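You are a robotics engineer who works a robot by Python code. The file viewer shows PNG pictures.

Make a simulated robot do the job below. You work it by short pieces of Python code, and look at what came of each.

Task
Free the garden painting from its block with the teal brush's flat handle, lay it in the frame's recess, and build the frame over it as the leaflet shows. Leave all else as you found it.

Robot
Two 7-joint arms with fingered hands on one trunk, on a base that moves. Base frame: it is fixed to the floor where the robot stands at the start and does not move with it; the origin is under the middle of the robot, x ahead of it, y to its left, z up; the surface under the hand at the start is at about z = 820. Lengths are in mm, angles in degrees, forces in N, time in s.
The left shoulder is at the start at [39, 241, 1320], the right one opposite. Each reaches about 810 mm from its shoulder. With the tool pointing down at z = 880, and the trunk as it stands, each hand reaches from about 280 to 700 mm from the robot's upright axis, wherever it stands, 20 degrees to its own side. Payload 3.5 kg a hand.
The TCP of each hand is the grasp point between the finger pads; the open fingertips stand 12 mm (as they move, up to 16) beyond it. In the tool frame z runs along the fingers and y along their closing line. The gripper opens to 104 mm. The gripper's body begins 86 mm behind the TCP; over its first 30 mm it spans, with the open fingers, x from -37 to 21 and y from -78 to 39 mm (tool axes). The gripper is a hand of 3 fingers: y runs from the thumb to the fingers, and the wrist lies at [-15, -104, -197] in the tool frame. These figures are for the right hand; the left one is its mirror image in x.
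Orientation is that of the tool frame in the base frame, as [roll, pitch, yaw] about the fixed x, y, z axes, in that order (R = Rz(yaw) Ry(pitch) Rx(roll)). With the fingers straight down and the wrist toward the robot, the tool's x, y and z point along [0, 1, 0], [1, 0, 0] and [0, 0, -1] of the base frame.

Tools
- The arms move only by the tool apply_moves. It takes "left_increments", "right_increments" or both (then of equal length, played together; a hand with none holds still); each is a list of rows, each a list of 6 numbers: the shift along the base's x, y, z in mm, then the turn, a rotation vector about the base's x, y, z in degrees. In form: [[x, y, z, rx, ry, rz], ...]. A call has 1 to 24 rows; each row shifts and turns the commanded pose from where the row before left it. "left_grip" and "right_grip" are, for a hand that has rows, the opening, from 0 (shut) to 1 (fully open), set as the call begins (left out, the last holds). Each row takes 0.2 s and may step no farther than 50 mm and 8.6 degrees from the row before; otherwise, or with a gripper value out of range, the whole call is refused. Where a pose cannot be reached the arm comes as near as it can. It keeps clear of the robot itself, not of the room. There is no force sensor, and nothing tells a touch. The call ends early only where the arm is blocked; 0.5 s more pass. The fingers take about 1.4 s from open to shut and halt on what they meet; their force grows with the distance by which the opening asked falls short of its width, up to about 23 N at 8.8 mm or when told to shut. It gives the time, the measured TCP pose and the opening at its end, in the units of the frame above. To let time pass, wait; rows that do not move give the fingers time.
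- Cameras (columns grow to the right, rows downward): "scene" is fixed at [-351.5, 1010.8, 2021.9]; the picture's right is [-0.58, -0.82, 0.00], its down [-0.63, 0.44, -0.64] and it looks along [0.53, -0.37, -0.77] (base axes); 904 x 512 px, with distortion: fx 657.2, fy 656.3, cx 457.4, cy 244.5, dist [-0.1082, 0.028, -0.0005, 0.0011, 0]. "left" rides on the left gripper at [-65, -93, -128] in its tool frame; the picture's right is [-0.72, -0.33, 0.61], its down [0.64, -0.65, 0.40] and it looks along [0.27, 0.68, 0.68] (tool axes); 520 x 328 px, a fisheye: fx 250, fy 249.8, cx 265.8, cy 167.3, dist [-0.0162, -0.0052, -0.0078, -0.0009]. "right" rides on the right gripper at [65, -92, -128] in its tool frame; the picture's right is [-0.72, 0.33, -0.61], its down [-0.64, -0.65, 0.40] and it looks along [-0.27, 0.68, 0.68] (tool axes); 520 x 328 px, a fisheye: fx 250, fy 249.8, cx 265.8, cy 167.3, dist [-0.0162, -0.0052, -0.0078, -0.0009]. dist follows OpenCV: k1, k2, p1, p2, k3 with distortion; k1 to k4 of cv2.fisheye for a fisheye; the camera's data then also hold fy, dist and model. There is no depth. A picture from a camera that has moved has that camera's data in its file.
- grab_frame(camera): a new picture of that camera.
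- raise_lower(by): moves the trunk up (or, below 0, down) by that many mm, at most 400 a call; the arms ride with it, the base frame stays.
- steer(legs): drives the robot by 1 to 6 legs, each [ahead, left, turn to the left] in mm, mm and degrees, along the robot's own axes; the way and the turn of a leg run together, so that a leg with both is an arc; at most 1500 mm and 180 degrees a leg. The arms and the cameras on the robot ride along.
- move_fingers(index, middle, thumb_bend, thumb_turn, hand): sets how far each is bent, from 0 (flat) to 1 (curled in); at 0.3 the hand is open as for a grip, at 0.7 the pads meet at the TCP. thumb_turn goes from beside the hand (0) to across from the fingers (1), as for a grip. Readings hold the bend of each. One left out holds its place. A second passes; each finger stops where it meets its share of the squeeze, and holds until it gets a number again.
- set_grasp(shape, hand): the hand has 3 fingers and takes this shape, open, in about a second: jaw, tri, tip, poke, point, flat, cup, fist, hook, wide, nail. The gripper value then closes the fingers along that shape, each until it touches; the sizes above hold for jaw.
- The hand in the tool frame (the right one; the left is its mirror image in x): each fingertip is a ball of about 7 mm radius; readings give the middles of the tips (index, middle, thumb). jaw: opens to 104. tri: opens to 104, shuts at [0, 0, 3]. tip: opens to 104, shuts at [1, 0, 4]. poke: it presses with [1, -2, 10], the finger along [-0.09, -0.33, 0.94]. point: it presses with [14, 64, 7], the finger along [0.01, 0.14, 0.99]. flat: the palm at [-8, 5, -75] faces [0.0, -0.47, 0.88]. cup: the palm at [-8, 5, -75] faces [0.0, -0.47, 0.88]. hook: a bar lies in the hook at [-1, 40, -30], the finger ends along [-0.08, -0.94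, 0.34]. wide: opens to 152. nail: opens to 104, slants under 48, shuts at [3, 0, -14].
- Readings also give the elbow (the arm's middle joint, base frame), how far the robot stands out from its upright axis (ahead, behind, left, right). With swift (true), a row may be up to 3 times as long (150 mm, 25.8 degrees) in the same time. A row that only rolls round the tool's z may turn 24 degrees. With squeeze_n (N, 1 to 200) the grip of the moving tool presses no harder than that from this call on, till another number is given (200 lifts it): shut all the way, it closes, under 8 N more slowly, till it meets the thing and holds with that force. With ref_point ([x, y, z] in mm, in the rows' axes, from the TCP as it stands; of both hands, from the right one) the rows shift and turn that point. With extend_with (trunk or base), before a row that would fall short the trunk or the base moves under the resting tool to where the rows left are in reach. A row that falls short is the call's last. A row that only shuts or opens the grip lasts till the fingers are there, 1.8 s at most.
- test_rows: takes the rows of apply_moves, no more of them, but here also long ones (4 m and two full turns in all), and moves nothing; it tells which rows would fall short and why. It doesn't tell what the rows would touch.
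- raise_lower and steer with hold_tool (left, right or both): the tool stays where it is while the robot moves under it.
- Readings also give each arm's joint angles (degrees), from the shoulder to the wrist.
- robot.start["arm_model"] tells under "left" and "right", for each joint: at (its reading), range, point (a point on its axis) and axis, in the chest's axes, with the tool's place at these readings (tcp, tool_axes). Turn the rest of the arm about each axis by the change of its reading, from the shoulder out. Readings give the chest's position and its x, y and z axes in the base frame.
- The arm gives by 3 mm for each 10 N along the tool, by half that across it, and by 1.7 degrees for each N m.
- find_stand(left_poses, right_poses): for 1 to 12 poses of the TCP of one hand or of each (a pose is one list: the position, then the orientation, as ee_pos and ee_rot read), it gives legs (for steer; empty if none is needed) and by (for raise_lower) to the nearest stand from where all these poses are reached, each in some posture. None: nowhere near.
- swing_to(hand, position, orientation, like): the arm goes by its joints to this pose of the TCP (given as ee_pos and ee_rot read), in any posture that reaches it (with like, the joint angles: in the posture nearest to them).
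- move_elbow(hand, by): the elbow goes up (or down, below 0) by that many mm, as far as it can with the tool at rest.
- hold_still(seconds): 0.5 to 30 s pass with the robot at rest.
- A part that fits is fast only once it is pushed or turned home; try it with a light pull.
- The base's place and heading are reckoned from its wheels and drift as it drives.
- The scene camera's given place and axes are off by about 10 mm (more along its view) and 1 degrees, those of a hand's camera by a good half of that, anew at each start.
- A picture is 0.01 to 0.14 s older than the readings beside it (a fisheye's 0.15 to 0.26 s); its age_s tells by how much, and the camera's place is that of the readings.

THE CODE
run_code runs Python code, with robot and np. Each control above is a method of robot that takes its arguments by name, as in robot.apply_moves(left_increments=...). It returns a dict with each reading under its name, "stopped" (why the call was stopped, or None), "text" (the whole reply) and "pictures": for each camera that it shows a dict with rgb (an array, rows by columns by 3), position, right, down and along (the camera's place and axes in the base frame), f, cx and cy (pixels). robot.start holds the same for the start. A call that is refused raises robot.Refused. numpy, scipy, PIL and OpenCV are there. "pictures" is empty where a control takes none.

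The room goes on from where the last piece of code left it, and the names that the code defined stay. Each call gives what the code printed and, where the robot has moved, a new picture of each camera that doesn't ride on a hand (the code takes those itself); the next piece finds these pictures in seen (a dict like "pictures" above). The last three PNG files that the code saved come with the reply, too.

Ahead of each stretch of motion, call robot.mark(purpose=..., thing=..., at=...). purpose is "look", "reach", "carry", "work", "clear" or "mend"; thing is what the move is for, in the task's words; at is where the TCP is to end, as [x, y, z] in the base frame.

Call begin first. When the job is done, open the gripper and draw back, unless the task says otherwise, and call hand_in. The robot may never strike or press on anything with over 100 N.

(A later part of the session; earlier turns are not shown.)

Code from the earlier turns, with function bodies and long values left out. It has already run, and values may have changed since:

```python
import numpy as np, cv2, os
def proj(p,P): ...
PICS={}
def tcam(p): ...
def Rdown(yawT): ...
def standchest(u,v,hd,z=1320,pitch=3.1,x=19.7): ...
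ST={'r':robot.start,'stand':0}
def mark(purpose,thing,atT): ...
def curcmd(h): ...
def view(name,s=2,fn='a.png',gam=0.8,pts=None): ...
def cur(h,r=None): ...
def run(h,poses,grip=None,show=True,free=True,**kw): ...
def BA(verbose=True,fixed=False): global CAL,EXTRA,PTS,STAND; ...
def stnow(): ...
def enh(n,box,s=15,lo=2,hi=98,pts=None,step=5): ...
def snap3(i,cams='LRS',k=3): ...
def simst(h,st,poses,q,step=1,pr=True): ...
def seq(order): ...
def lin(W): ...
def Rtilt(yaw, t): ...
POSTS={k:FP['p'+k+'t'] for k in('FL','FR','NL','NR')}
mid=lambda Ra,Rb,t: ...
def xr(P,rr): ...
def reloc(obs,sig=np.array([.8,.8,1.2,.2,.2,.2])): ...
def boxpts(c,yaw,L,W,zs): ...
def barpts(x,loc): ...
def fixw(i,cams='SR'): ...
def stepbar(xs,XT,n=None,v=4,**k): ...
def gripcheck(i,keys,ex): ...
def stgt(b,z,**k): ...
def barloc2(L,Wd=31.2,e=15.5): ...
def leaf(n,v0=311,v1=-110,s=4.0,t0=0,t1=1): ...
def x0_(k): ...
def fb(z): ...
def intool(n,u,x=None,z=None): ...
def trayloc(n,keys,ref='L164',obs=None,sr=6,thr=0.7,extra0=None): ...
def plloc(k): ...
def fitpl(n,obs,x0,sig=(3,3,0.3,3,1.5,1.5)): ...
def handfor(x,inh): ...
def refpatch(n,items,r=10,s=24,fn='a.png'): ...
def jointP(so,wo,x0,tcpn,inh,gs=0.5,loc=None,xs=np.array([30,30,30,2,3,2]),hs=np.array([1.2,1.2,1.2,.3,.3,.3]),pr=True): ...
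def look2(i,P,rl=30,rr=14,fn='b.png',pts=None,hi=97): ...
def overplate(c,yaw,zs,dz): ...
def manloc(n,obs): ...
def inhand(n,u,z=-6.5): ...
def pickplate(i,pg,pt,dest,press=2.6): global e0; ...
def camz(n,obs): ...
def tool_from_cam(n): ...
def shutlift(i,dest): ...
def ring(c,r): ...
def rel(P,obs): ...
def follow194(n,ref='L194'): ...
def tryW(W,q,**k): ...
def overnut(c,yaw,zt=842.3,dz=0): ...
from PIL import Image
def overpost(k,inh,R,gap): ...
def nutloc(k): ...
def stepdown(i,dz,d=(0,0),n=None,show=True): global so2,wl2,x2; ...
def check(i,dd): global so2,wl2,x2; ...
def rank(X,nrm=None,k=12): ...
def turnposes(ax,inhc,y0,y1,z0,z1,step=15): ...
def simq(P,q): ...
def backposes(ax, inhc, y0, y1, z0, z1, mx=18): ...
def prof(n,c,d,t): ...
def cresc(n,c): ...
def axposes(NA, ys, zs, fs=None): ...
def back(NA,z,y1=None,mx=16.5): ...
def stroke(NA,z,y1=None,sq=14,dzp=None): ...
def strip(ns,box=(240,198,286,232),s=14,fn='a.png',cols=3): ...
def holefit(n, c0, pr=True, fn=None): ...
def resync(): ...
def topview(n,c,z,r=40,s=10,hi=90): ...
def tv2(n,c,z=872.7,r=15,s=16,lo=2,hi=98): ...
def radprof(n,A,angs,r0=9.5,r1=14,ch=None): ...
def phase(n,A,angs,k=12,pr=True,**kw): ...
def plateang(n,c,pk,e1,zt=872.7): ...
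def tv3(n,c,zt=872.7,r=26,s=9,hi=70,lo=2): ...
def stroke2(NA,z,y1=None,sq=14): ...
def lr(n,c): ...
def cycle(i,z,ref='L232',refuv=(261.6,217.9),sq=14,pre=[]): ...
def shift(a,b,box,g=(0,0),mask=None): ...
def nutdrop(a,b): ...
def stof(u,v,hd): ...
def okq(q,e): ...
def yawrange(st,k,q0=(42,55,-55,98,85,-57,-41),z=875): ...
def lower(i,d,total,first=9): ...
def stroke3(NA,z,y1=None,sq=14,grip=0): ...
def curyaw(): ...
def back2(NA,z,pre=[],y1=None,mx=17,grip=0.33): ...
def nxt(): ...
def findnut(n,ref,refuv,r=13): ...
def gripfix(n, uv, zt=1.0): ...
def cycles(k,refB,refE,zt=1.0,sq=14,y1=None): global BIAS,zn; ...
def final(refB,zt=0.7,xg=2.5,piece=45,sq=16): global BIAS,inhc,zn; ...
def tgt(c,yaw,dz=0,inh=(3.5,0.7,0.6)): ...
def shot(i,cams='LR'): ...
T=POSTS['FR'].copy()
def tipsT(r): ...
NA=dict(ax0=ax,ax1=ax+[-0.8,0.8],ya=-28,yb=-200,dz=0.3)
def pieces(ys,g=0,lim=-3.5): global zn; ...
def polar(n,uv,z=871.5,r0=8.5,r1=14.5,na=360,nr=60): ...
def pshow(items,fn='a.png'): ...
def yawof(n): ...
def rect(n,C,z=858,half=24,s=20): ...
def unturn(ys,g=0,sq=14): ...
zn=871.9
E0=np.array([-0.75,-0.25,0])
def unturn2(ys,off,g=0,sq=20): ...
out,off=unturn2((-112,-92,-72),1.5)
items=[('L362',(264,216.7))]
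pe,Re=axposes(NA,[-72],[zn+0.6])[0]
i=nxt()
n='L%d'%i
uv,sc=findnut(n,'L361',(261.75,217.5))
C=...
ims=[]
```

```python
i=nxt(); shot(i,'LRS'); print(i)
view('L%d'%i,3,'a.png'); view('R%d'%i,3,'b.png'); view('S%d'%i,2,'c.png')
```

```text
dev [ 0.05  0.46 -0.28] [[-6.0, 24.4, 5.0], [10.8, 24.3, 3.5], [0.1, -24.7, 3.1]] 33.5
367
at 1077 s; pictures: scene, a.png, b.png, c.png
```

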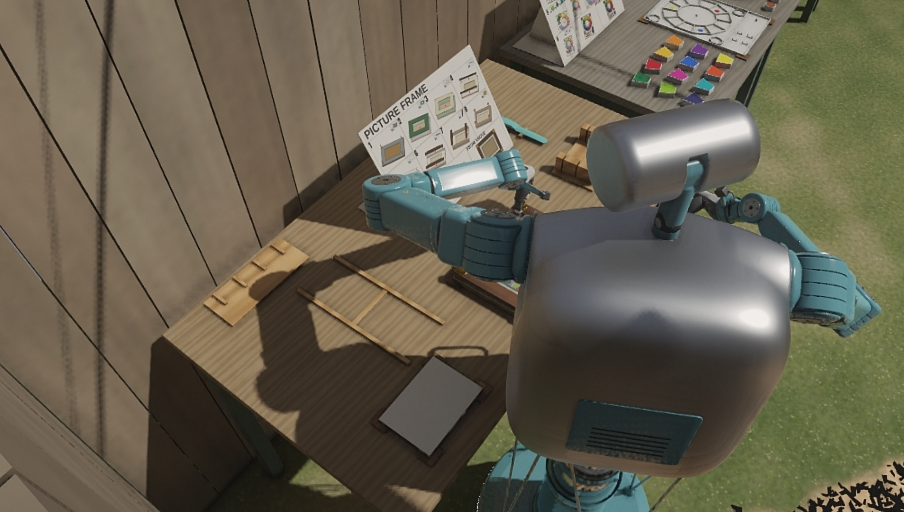

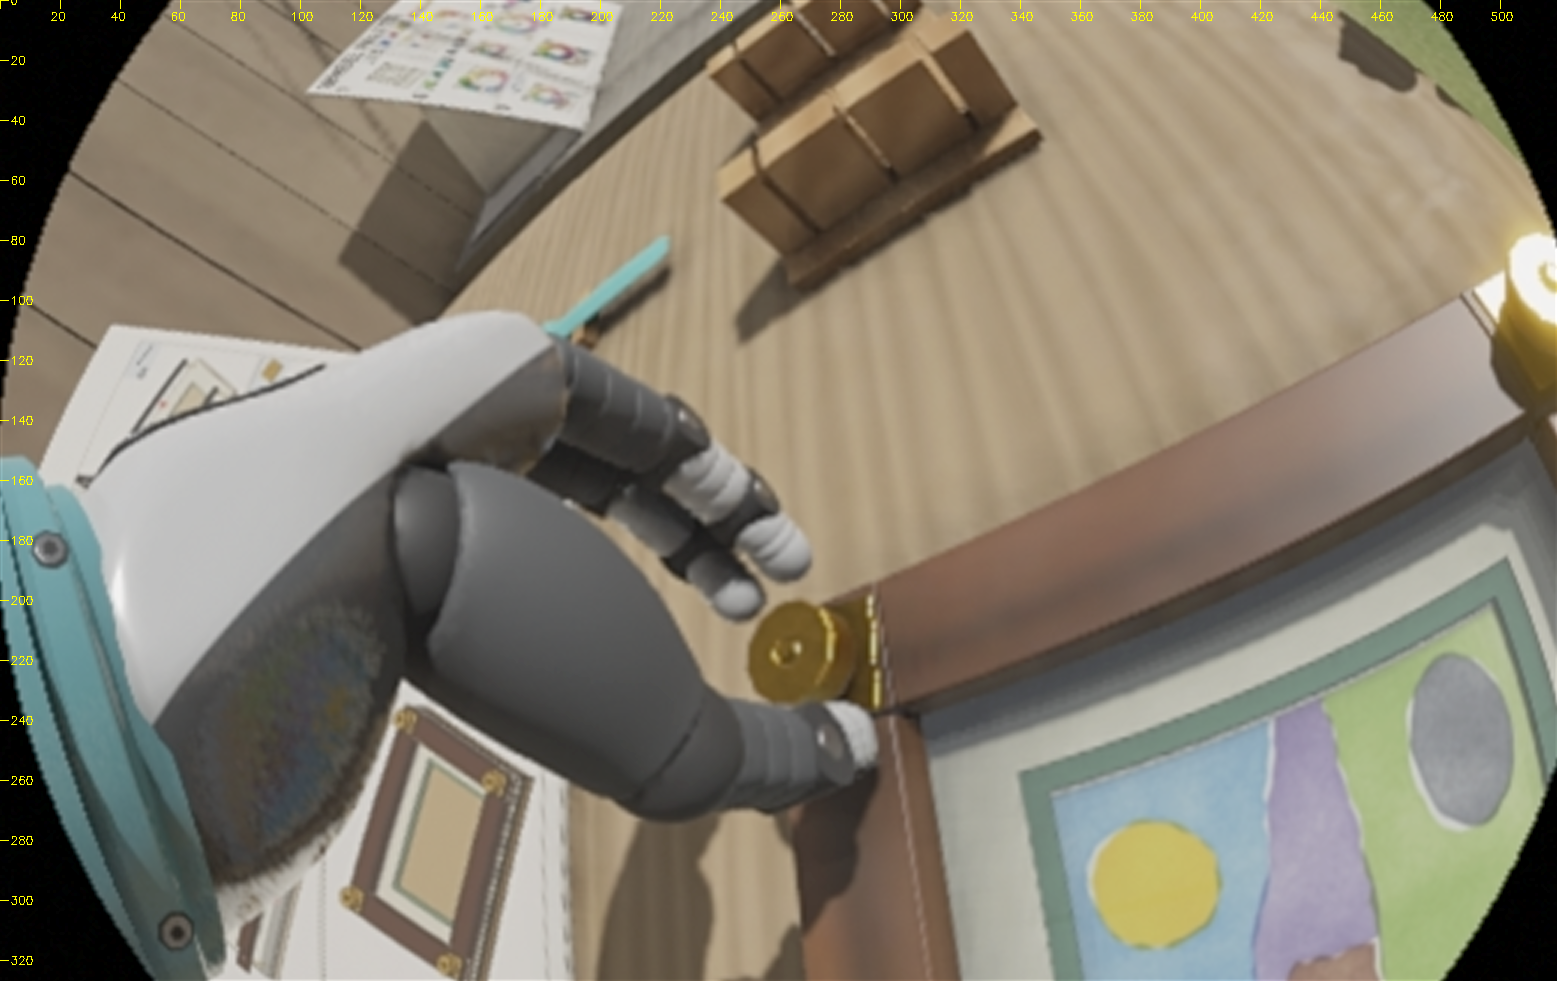

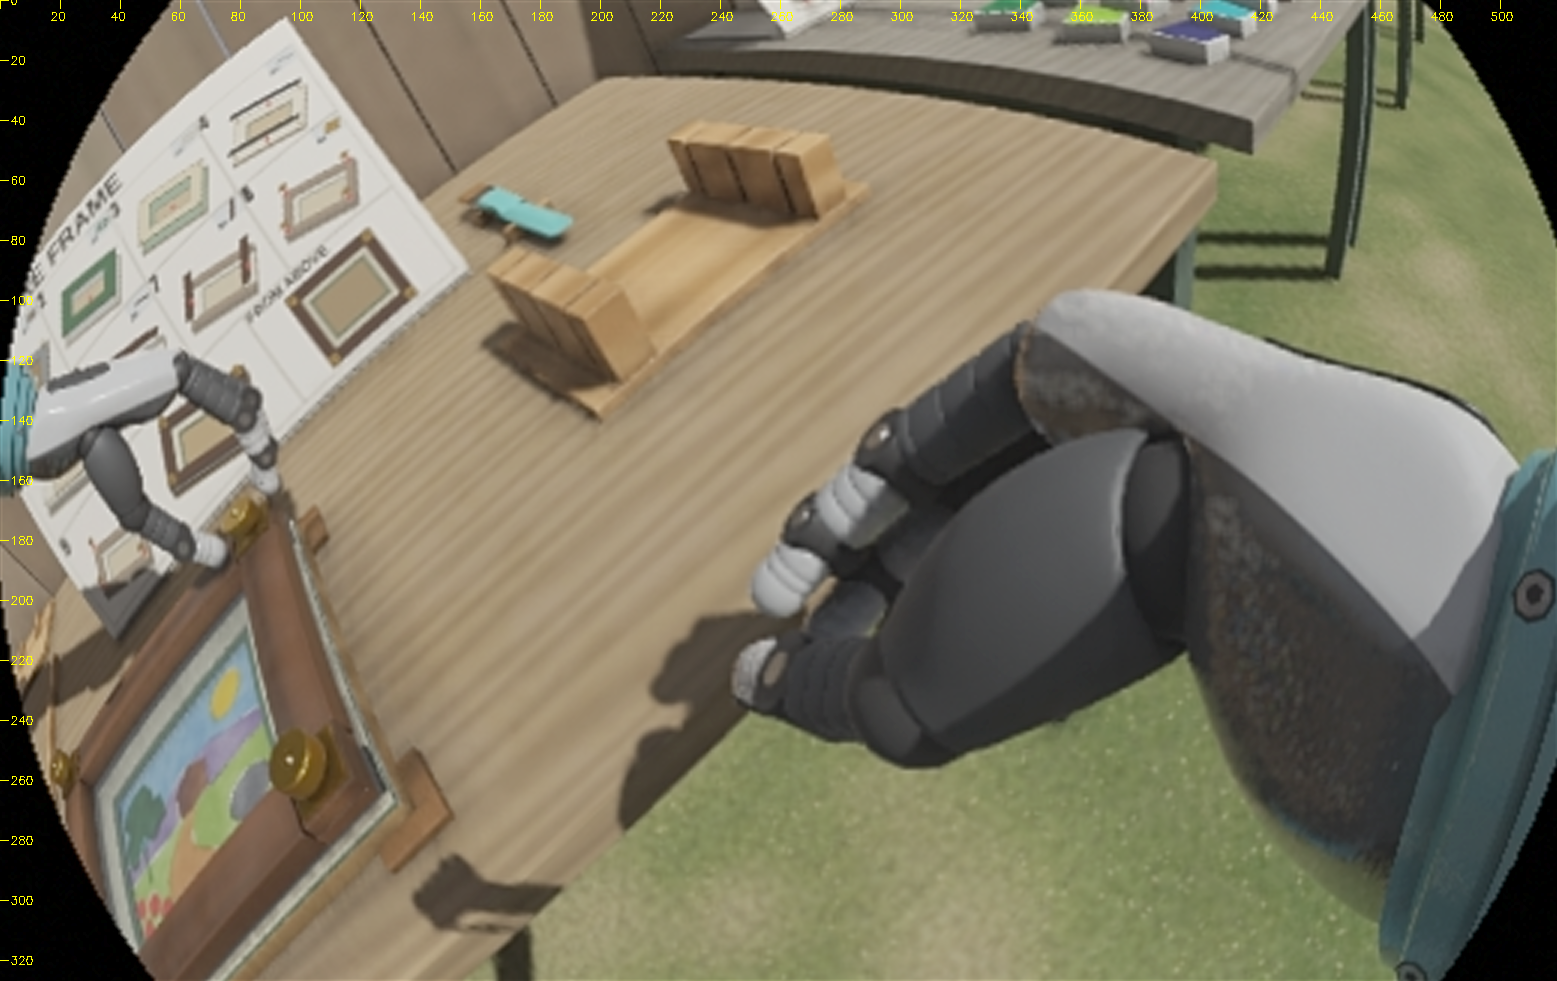

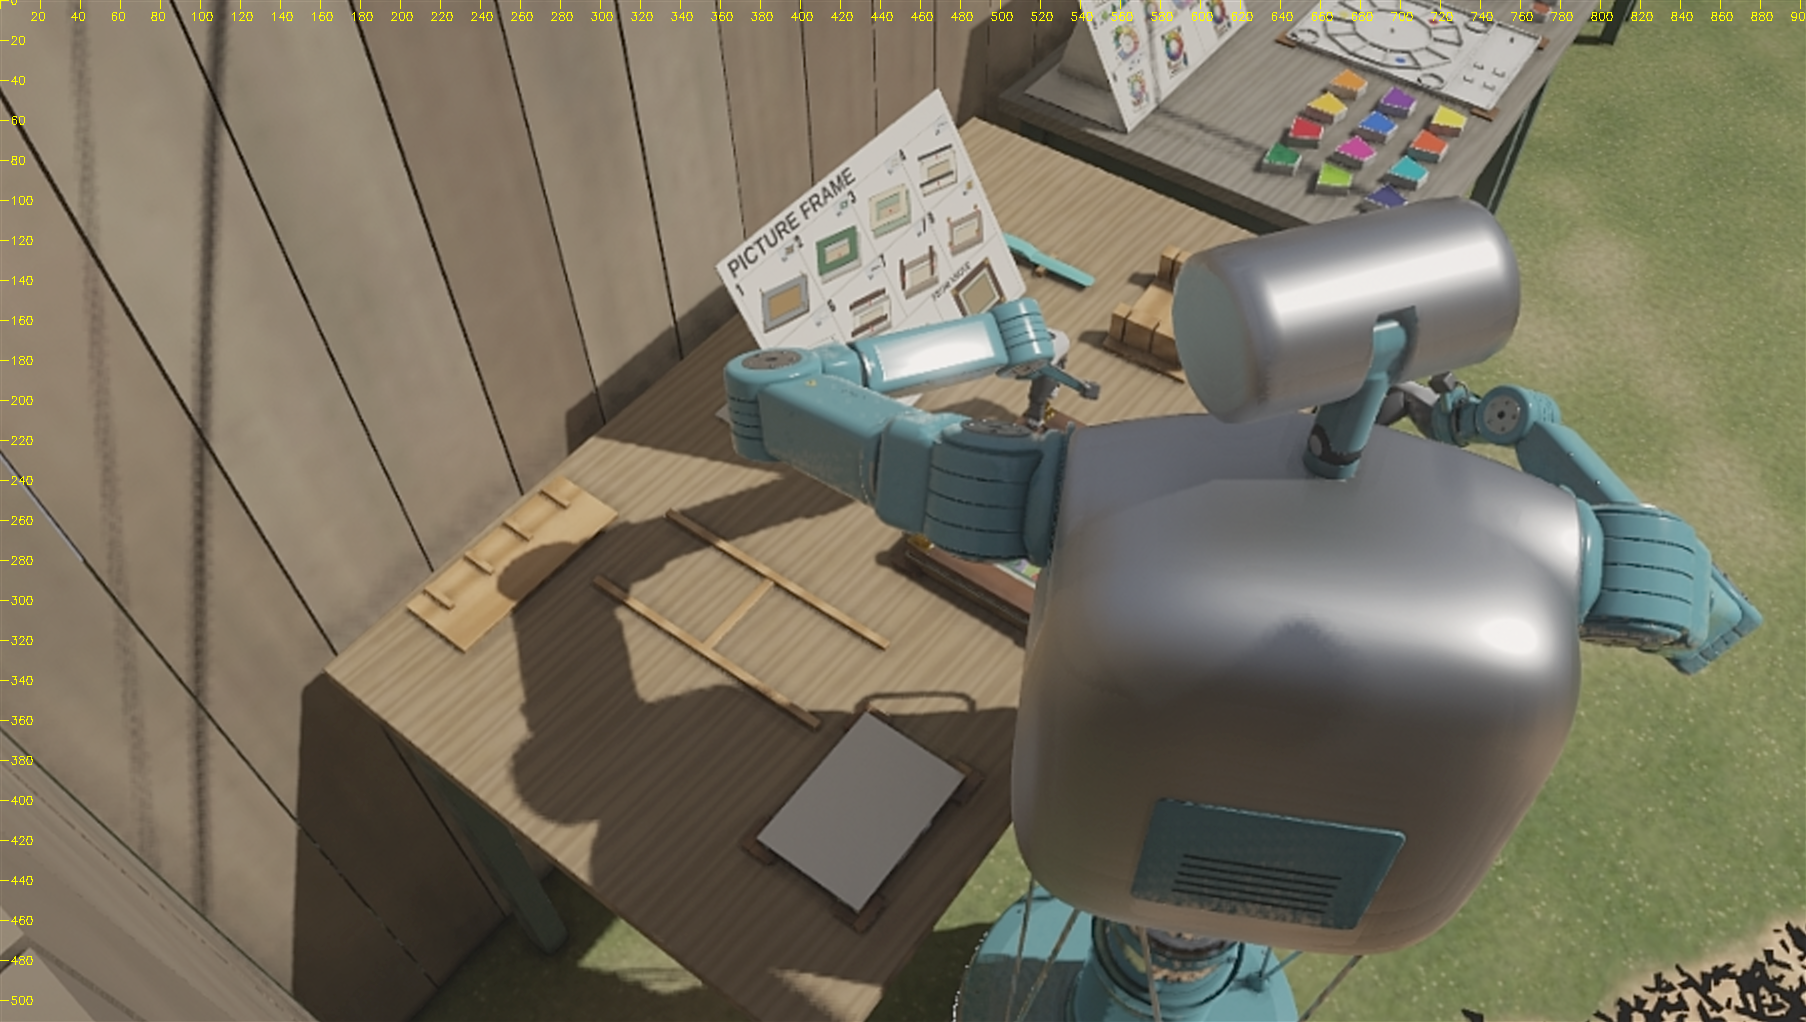

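```python
for k in range(330,368):
    n='L%d'%k
    if n in PICS:
        c=tcam(n)
        a=np.array(c['along']); 
        print(n,np.round(c['position'],1),np.round(np.degrees(np.arctan2(a[1],a[0])),1), np.round(proj(c,np.array([[T[0],T[1],872.7]])),1))
```

```text
L330 [418.   82.1 999.5] -6.0 [[261.5 216.5]]
L331 [641.3 137.2 998.8] -177.8 [[258.6 220. ]]
L332 [418.   82.4 999.8] -6.0 [[262.1 216.5]]
L333 [ 455.5  187.  1000.2] -64.2 [[261.4 217.4]]
L334 [563.1 211.9 999.9] -122.1 [[259.2 219.6]]
L335 [ 641.3  136.5 1000.1] -177.9 [[259.9 219.9]]
L336 [417.9  83.2 999.7] -6.1 [[262.7 215.7]]
L337 [ 434.6  164.7 1003.9] -49.4 [[264.3 220.2]]
L338 [418.3  85.4 999.3] -6.3 [[264.1 213.8]]
L339 [420.8  84.1 995.8] -6.2 [[262.3 215.4]]
L340 [439.2 164.5 995.7] -48.7 [[263.2 213.5]]
L341 [481.  202.7 995.8] -78.4 [[260.3 214.6]]
L342 [533.4 215.6 995.4] -105.7 [[259.  214.4]]
L343 [599.  193.  995.4] -141.7 [[258.2 217.3]]
L344 [642.  138.6 995. ] -178.7 [[253.5 222.8]]
L345 [419.4 107.6 996.9] -18.3 [[262.3 215. ]]
L346 [623.5 169.9 993.1] -158.4 [[255.5 215.9]]
L347 [624.2 170.2 993. ] -158.1 [[255.4 214.8]]
L348 [623.3 169.5 996. ] -158.3 [[258.6 216.3]]
L349 [485.  205.5 997. ] -84.0 [[256.5 223.3]]
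L350 [490.2 204.8 995.8] -83.1 [[261.6 214.9]]
L351 [622.4 171.1 993.8] -158.2 [[255.4 218. ]]
L352 [622.7 171.3 993.7] -158.3 [[255. 218.]]
L353 [612.  184.8 993.7] -149.8 [[253.6 217.4]]
L354 [635.7 142.1 998.6] -173.5 [[262.9 218.4]]
L355 [577.2 204.6 996.2] -128.5 [[260.  215.5]]
L356 [487.  207.7 996.9] -83.9 [[256.1 218.4]]
L357 [490.9 206.6 996.1] -83.1 [[261.  212.6]]
L358 [457.  186.4 995.9] -63.8 [[260.1 214.6]]
L359 [430.9 155.1 996.1] -43.8 [[259.9 216.3]]
L360 [421.6 118.2 996.5] -25.8 [[261.6 221.8]]
L361 [421.5 122.4 996.6] -25.4 [[263.5 213.9]]
L362 [542.4 212.8 998. ] -110.4 [[261.5 215.3]]
L363 [503.4 210.9 996.3] -90.4 [[259.6 214.3]]
L364 [467.9 195.8 996.3] -71.1 [[259.4 214.5]]
L365 [437.9 163.7 997.9] -51.2 [[260.2 222.4]]
L366 [440.8 167.8 997.4] -50.1 [[262.8 211.5]]
L367 [440.7 167.8 997.5] -50.1 [[262.7 211.6]]
at 1077 s; pictures: none, as the robot has not moved
```

```python
def zoomnut(n,uv=(262,216),h=24,s=12):
    I=PICS[n].get('avg'); I=PICS[n]['rgb'].astype('f4') if I is None else I
    g=np.arange(-h*s,h*s)/s; X,Y=np.meshgrid(uv[0]+4+g,uv[1]+g)
    J=cv2.remap(I.astype('f4'),X.astype('f4'),Y.astype('f4'),cv2.INTER_CUBIC); l,hh=np.percentile(J,[1,90]); J=(np.clip((J-l)/(hh-l),0,1)**0.8*255).astype('u1')
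    cv2.putText(J,n,(5,25),0,0.8,(0,255,255),2); return J
ims=[zoomnut(n) for n in ['L337','L340','L345','L350','L357','L367']]
Image.fromarray(np.vstack([np.hstack(ims[:3]),np.hstack(ims[3:])])).save('a.png')
Image.fromarray(np.hstack([rect('L367',T),rect('L345',T)])).save('b.png')
```

```text
at 1077 s; pictures: a.png, b.png
```

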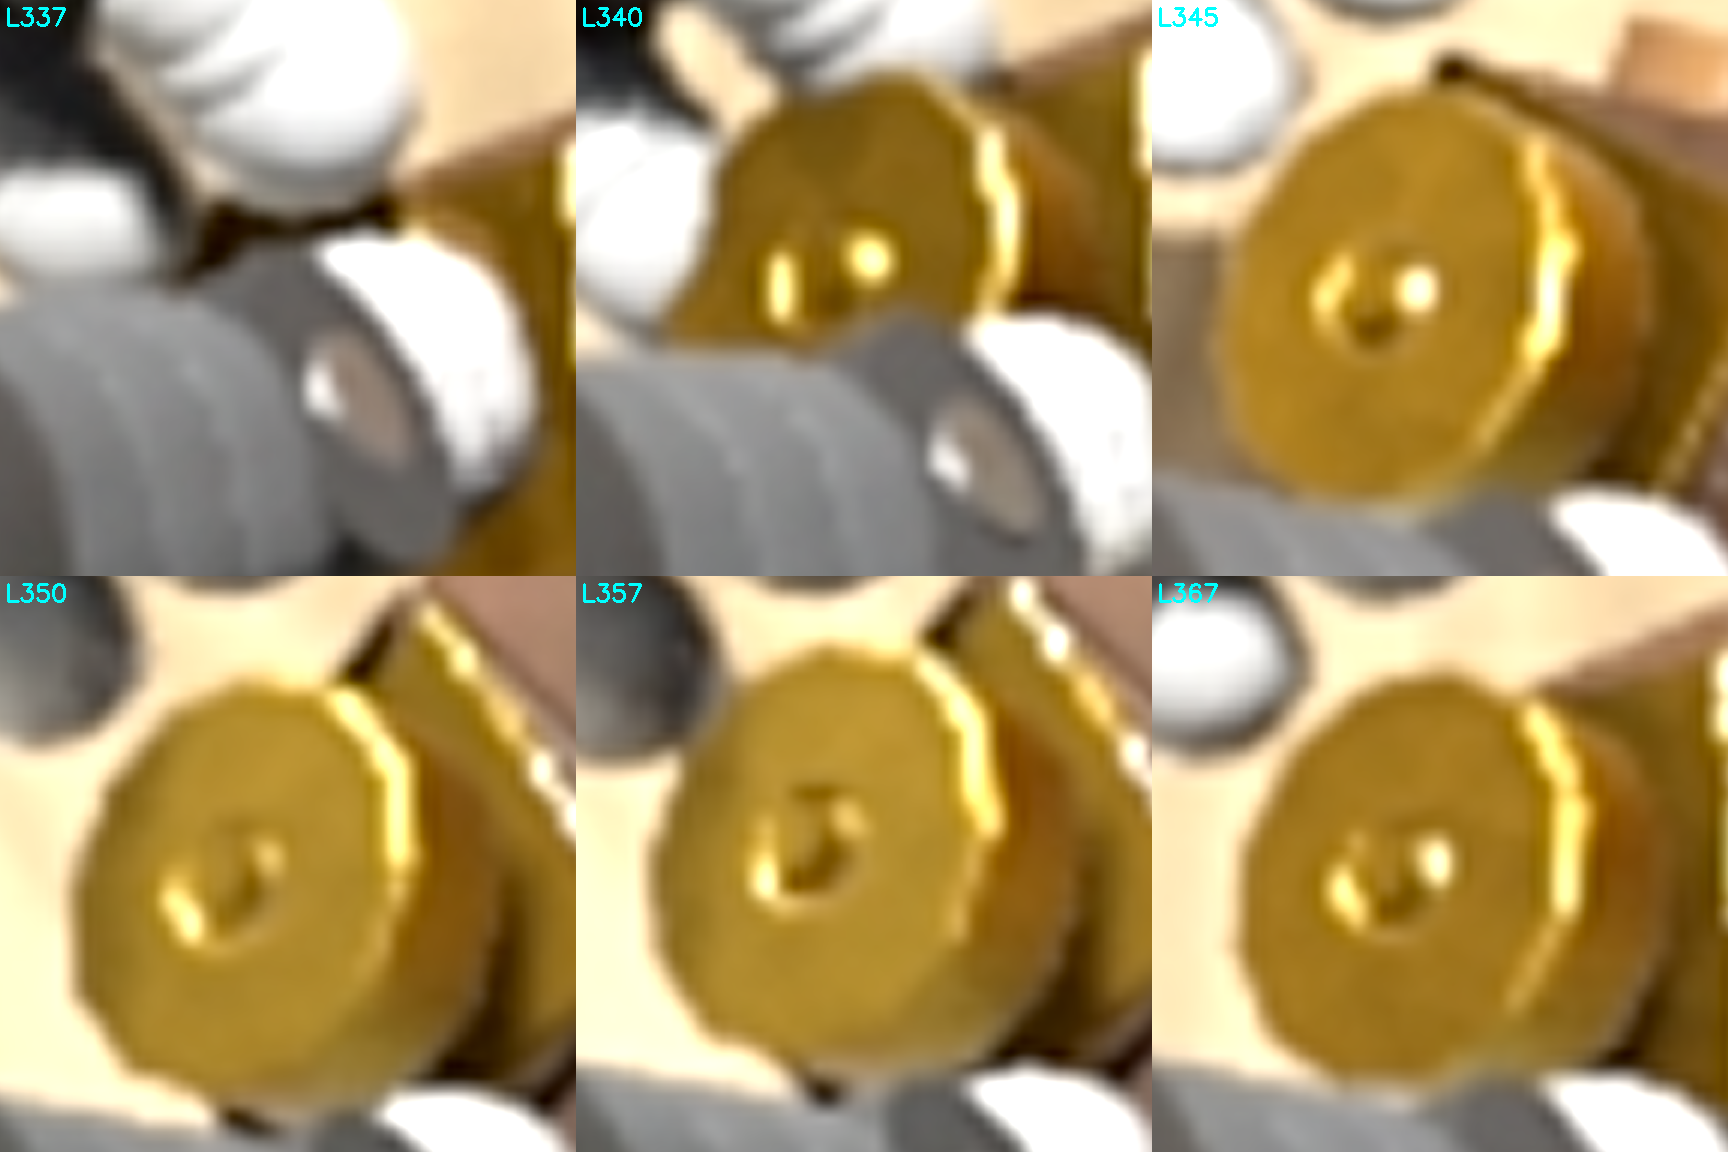

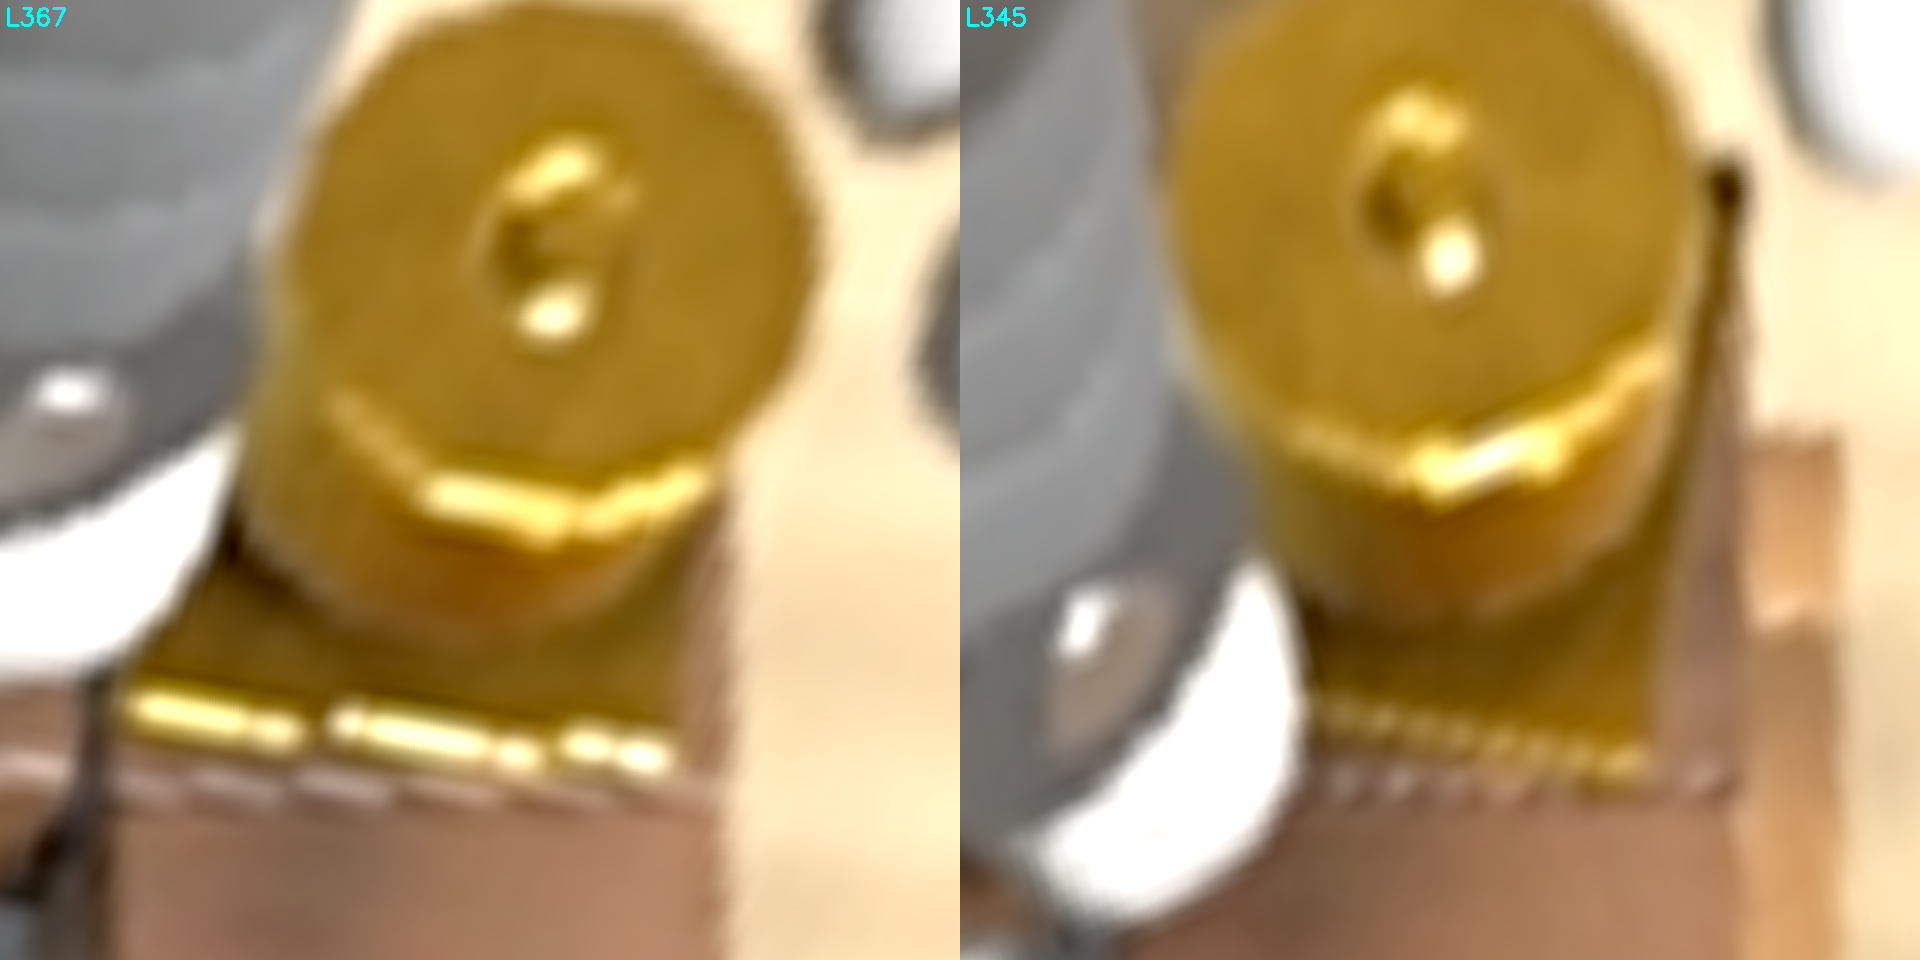

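```python
q=ST['r']['left_joint angles']; pc,Rc=curcmd('left'); print(pc,curyaw())
for E,yaw in [((480,380,1010),-60),((470,360,1020),-65),((490,400,1020),-55),((460,330,1020),-72)]:
    W=[(pc+[0,0,45],Rc),(np.array(E,float),Rdown(yaw))]
    P,m,Q=tryW(W,q); print(E,yaw,len(P),np.round(m,1) if not isinstance(m,tuple) else m,Q[-1].round())
    R=Rdown(yaw); cp=np.array(E)+R@np.array([-65,-93,-128.])
    c=dict(tcam('L367')); c['position']=cp; c['right']=R@np.array([-0.72,-0.33,0.61]); c['down']=R@np.array([0.64,-0.65,0.40]); c['along']=R@np.array([0.27,0.68,0.68])
    print({k:proj(c,np.array([[v[0],v[1],872.]])).round()[0].tolist() for k,v in POSTS.items()}, 'thumb',proj(c,np.array([np.array(E)+R@np.array([0,-60,2.])])).round())
print(cur('right'))
```

```text
[531.47783776 101.40445012 872.5       ] -72.0
(480, 380, 1010) -60 10 [  1.  53. 109. 193. -14. -93.] [ 88. 112. -93. 143.  82. -53.  33.]
{'FL': [303.0, 216.0], 'FR': [303.0, 83.0], 'NL': [455.0, 186.0], 'NR': [403.0, 45.0]} thumb [[304. 294.]]
(470, 360, 1020) -65 9 [  1.  61. 109. 188. -14. -89.] [ 96. 102. -95. 143.  82. -61.  38.]
{'FL': [298.0, 238.0], 'FR': [290.0, 104.0], 'NL': [446.0, 200.0], 'NR': [388.0, 59.0]} thumb [[304. 294.]]
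(490, 400, 1020) -55 10 [  1.  57. 109. 190. -16. -95.] [ 97. 121. -97. 143.  87. -58.  27.]
{'FL': [317.0, 200.0], 'FR': [323.0, 71.0], 'NL': [465.0, 180.0], 'NR': [422.0, 41.0]} thumb [[304. 294.]]
(460, 330, 1020) -72 9 [  1.  61. 109. 191. -14. -77.] [ 97.  92. -96. 143.  77. -63.  43.]
{'FL': [294.0, 268.0], 'FR': [274.0, 129.0], 'NL': [441.0, 216.0], 'NR': [370.0, 75.0]} thumb [[304. 294.]]
(array([229.79094752, -49.32349956, 888.00390924]), array([[ 0.59774051,  0.48238541,  0.6403207 ],
       [ 0.14633607, -0.85094676,  0.50445552],
       [ 0.78822081, -0.20783148, -0.57923573]]))
at 1077 s; pictures: none, as the robot has not moved
```

```python
print(standchest(*stnow())[0])
for E,yaw in [((490,190,1000),-72),((520,220,1000),-72),((470,170,1010),-72),((560,260,1000),-80),((500,150,1020),-72),((540,200,1010),-90)]:
    W=[(pc+[0,0,45],Rc),(np.array(E,float),Rdown(yaw))]
    P,m,Q=tryW(W,q); print(E,yaw,len(P),np.round(m,1) if not isinstance(m,tuple) else m,Q[-1].round())
    R=Rdown(yaw); cp=np.array(E)+R@np.array([-65,-93,-128.])
    c=dict(tcam('L367')); c['position']=cp; c['right']=R@np.array([-0.72,-0.33,0.61]); c['down']=R@np.array([0.64,-0.65,0.40]); c['along']=R@np.array([0.27,0.68,0.68])
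    print('    ',{k:proj(c,np.array([[v[0],v[1],872.]])).round()[0].tolist() for k,v in POSTS.items()})
```

```text
[ 123.24011053  429.33708696 1243.3       ]
(490, 190, 1000) -72 6 [  5.  60. 109. 194.  -8.  -0.] [ 67.  66. -69. 139.  45. -77.  64.]
     {'FL': [321.0, 375.0], 'FR': [295.0, 188.0], 'NL': [494.0, 327.0], 'NR': [429.0, 124.0]}
(520, 220, 1000) -72 6 [  3.  60. 109. 209.  -8.  -0.] [ 65.  77. -69. 141.  48. -69.  60.]
     {'FL': [345.0, 349.0], 'FR': [310.0, 160.0], 'NL': [516.0, 286.0], 'NR': [437.0, 96.0]}
(470, 170, 1010) -72 6 [  7.  60. 109. 186.  -7.  -0.] [ 70.  60. -69. 137.  46. -83.  66.]
     {'FL': [311.0, 386.0], 'FR': [288.0, 209.0], 'NL': [476.0, 350.0], 'NR': [423.0, 149.0]}
(560, 260, 1000) -80 7 [  6.  51. 109. 252.  -9.  -0.] [ 64.  92. -70. 138.  59. -51.  41.]
     {'FL': [386.0, 300.0], 'FR': [315.0, 131.0], 'NL': [533.0, 199.0], 'NR': [420.0, 60.0]}
(500, 150, 1020) -72 5 [ 13.  61. 109. 221.  -7.  -0.] [ 72.  60. -68. 131.  50. -79.  60.]
     {'FL': [340.0, 396.0], 'FR': [314.0, 217.0], 'NL': [496.0, 349.0], 'NR': [452.0, 156.0]}
(540, 200, 1010) -90 6 [ 14.  56. 109. 265.  -8.  -0.] [ 70.  79. -70. 130.  66. -56.  30.]
     {'FL': [406.0, 344.0], 'FR': [310.0, 180.0], 'NL': [539.0, 219.0], 'NR': [413.0, 89.0]}
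at 1077 s; pictures: none, as the robot has not moved
```

```python
E=np.array([490,175,1015.]); W=[(pc+[0,0,60],Rc),(E,Rdown(-72))]
P,m,Q=tryW(W,q,v=32,rad=35); print(len(P),m); print(np.array([p for p,_ in P]).round(0))
assert m[0]>4 and m[5]>-1
mark('clear','frame',E)
r=run('left',P,grip=1.0,right_increments=[[0]*6]*len(P),right_grip=1.0)
print(r['stopped'],r['left_grip_width'],r['right_grip_width'])
i=nxt(); shot(i,'LRS'); print(i)
view('L%d'%i,3,'a.png'); view('R%d'%i,3,'b.png')
```

```text
7 [  8.  60. 109. 200.  -6.  -0.]
[[ 531.  101.  887.]
 [ 531.  102.  916.]
 [ 525.  112.  943.]
 [ 516.  130.  964.]
 [ 505.  148.  984.]
 [ 495.  166. 1005.]
 [ 490.  175. 1015.]]
left t 1079.5 [ 489.7  175.4 1014.5] z [-0.002  0.003 -1.   ] y [ 0.312 -0.95  -0.003] w 97.1 elb [ 644.  497. 1183.] q [70, 64, -68, 136, 49, -80, 63]
   err [-0.4  0.5 -0.7] [0.19 0.17 0.23]
None 97.1 97.4
dev [-0.1   0.13 -0.21] [[-5.5, 57.9, 3.2], [11.0, 58.0, 3.6], [0.0, -59.5, 2.0]] 97.1
368
at 1082 s; pictures: scene, a.png, b.png
```

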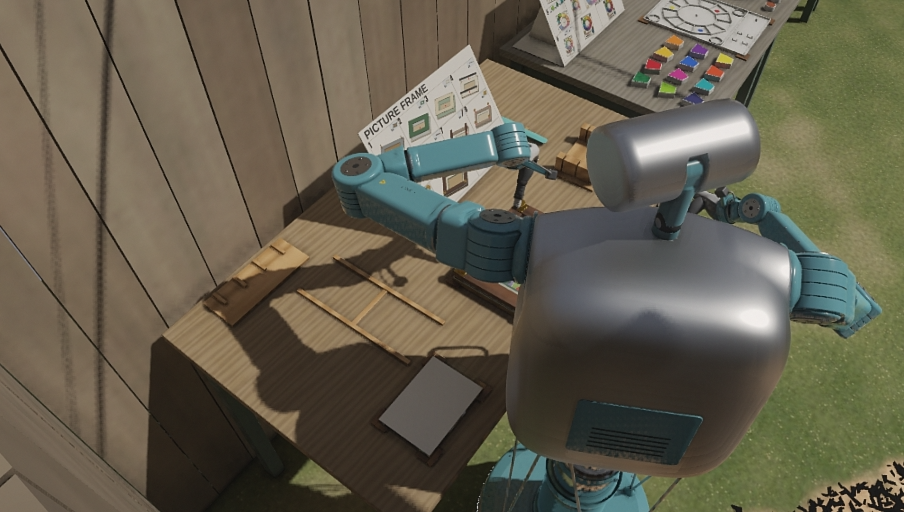

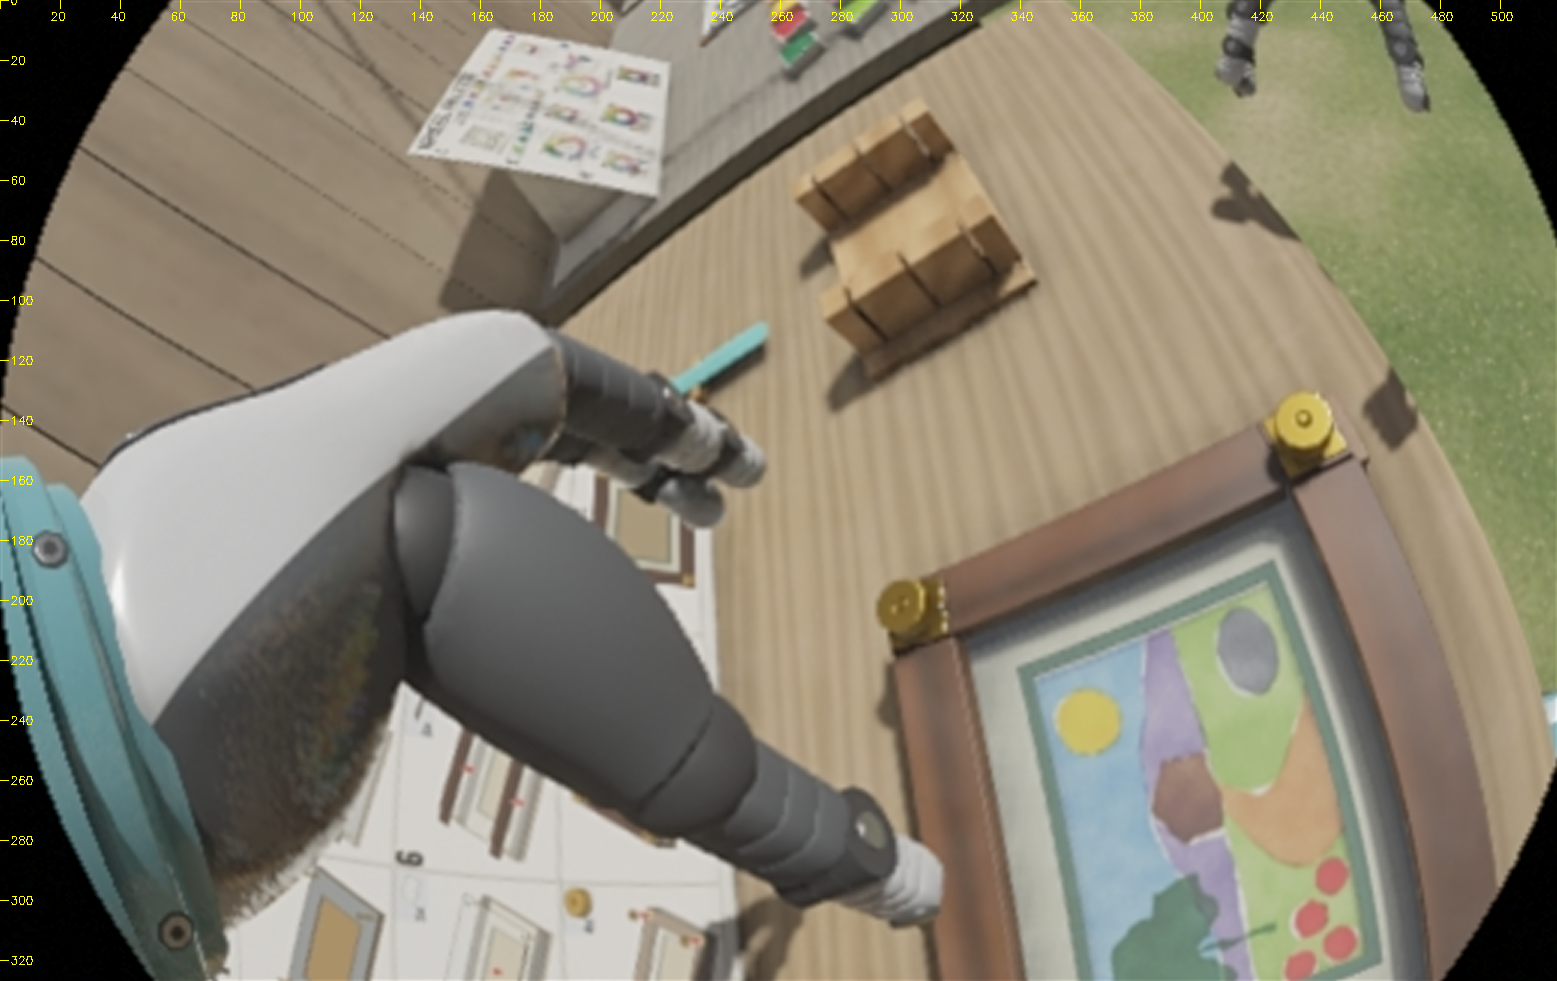

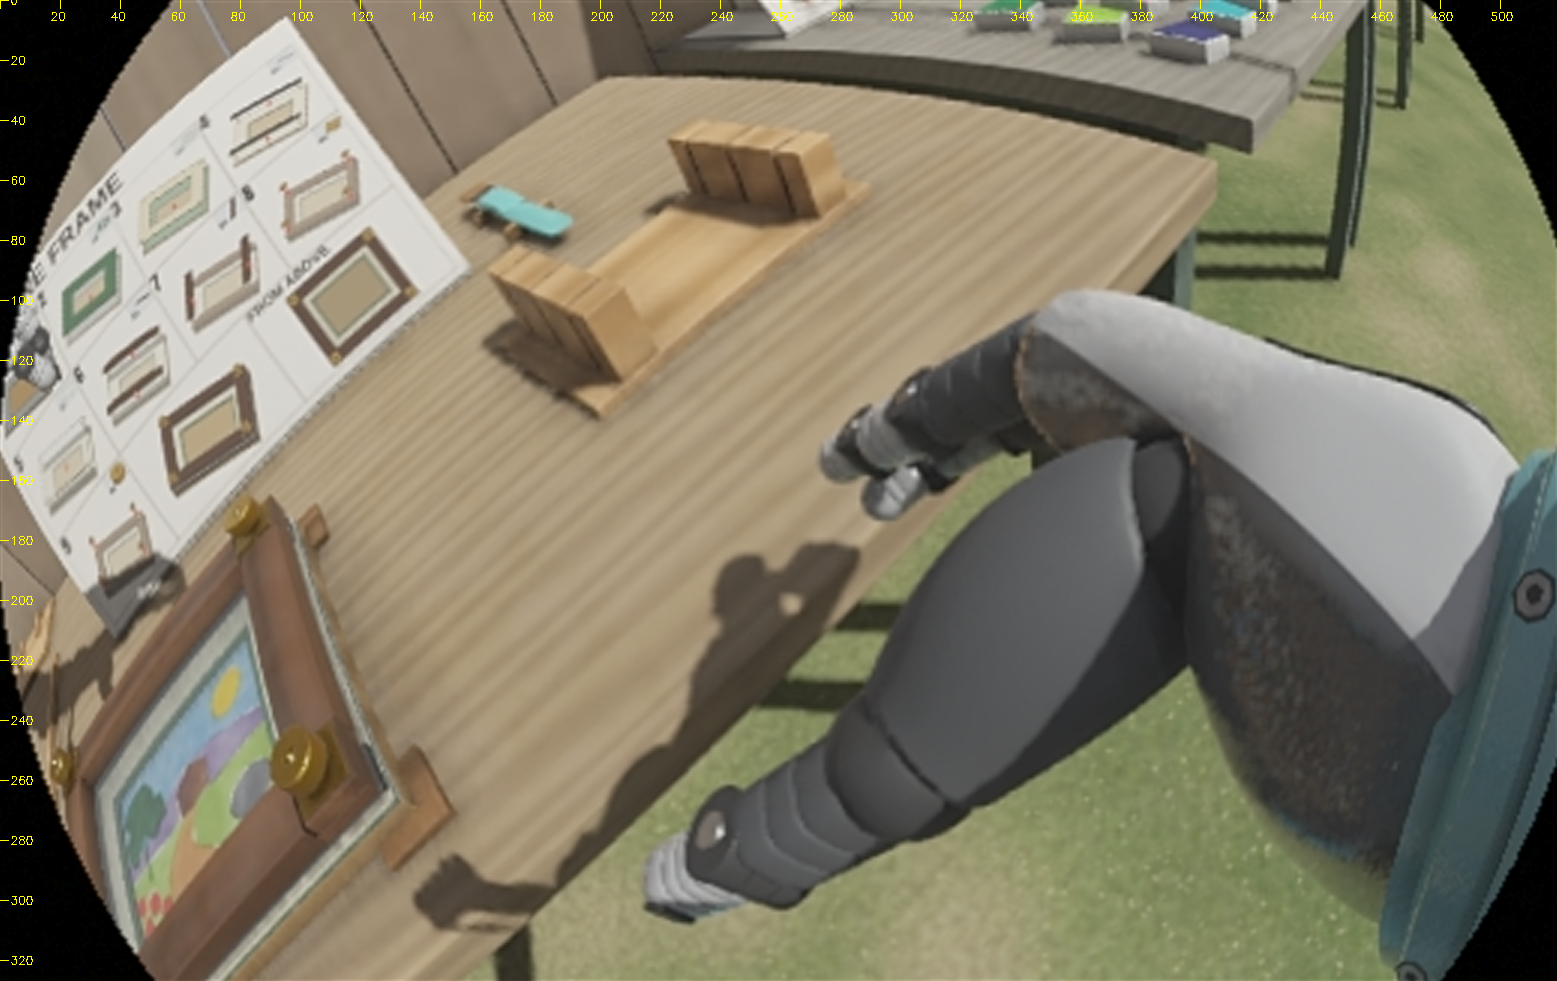

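```python
S0=robot.start['pictures']['scene']['rgb']; S1=PICS['S368']['rgb']
A=np.vstack([S0[20:480,140:680],]); B=S1[20:480,140:680]
Image.fromarray(np.hstack([A,B])).resize((1944,828),Image.BICUBIC).save('a.png')
Image.fromarray(np.hstack([rect('L368',POSTS['FR'],half=36,s=12),rect('L368',POSTS['NR'],half=36,s=12)])).save('b.png')
```

```text
at 1082 s; pictures: a.png, b.png
```

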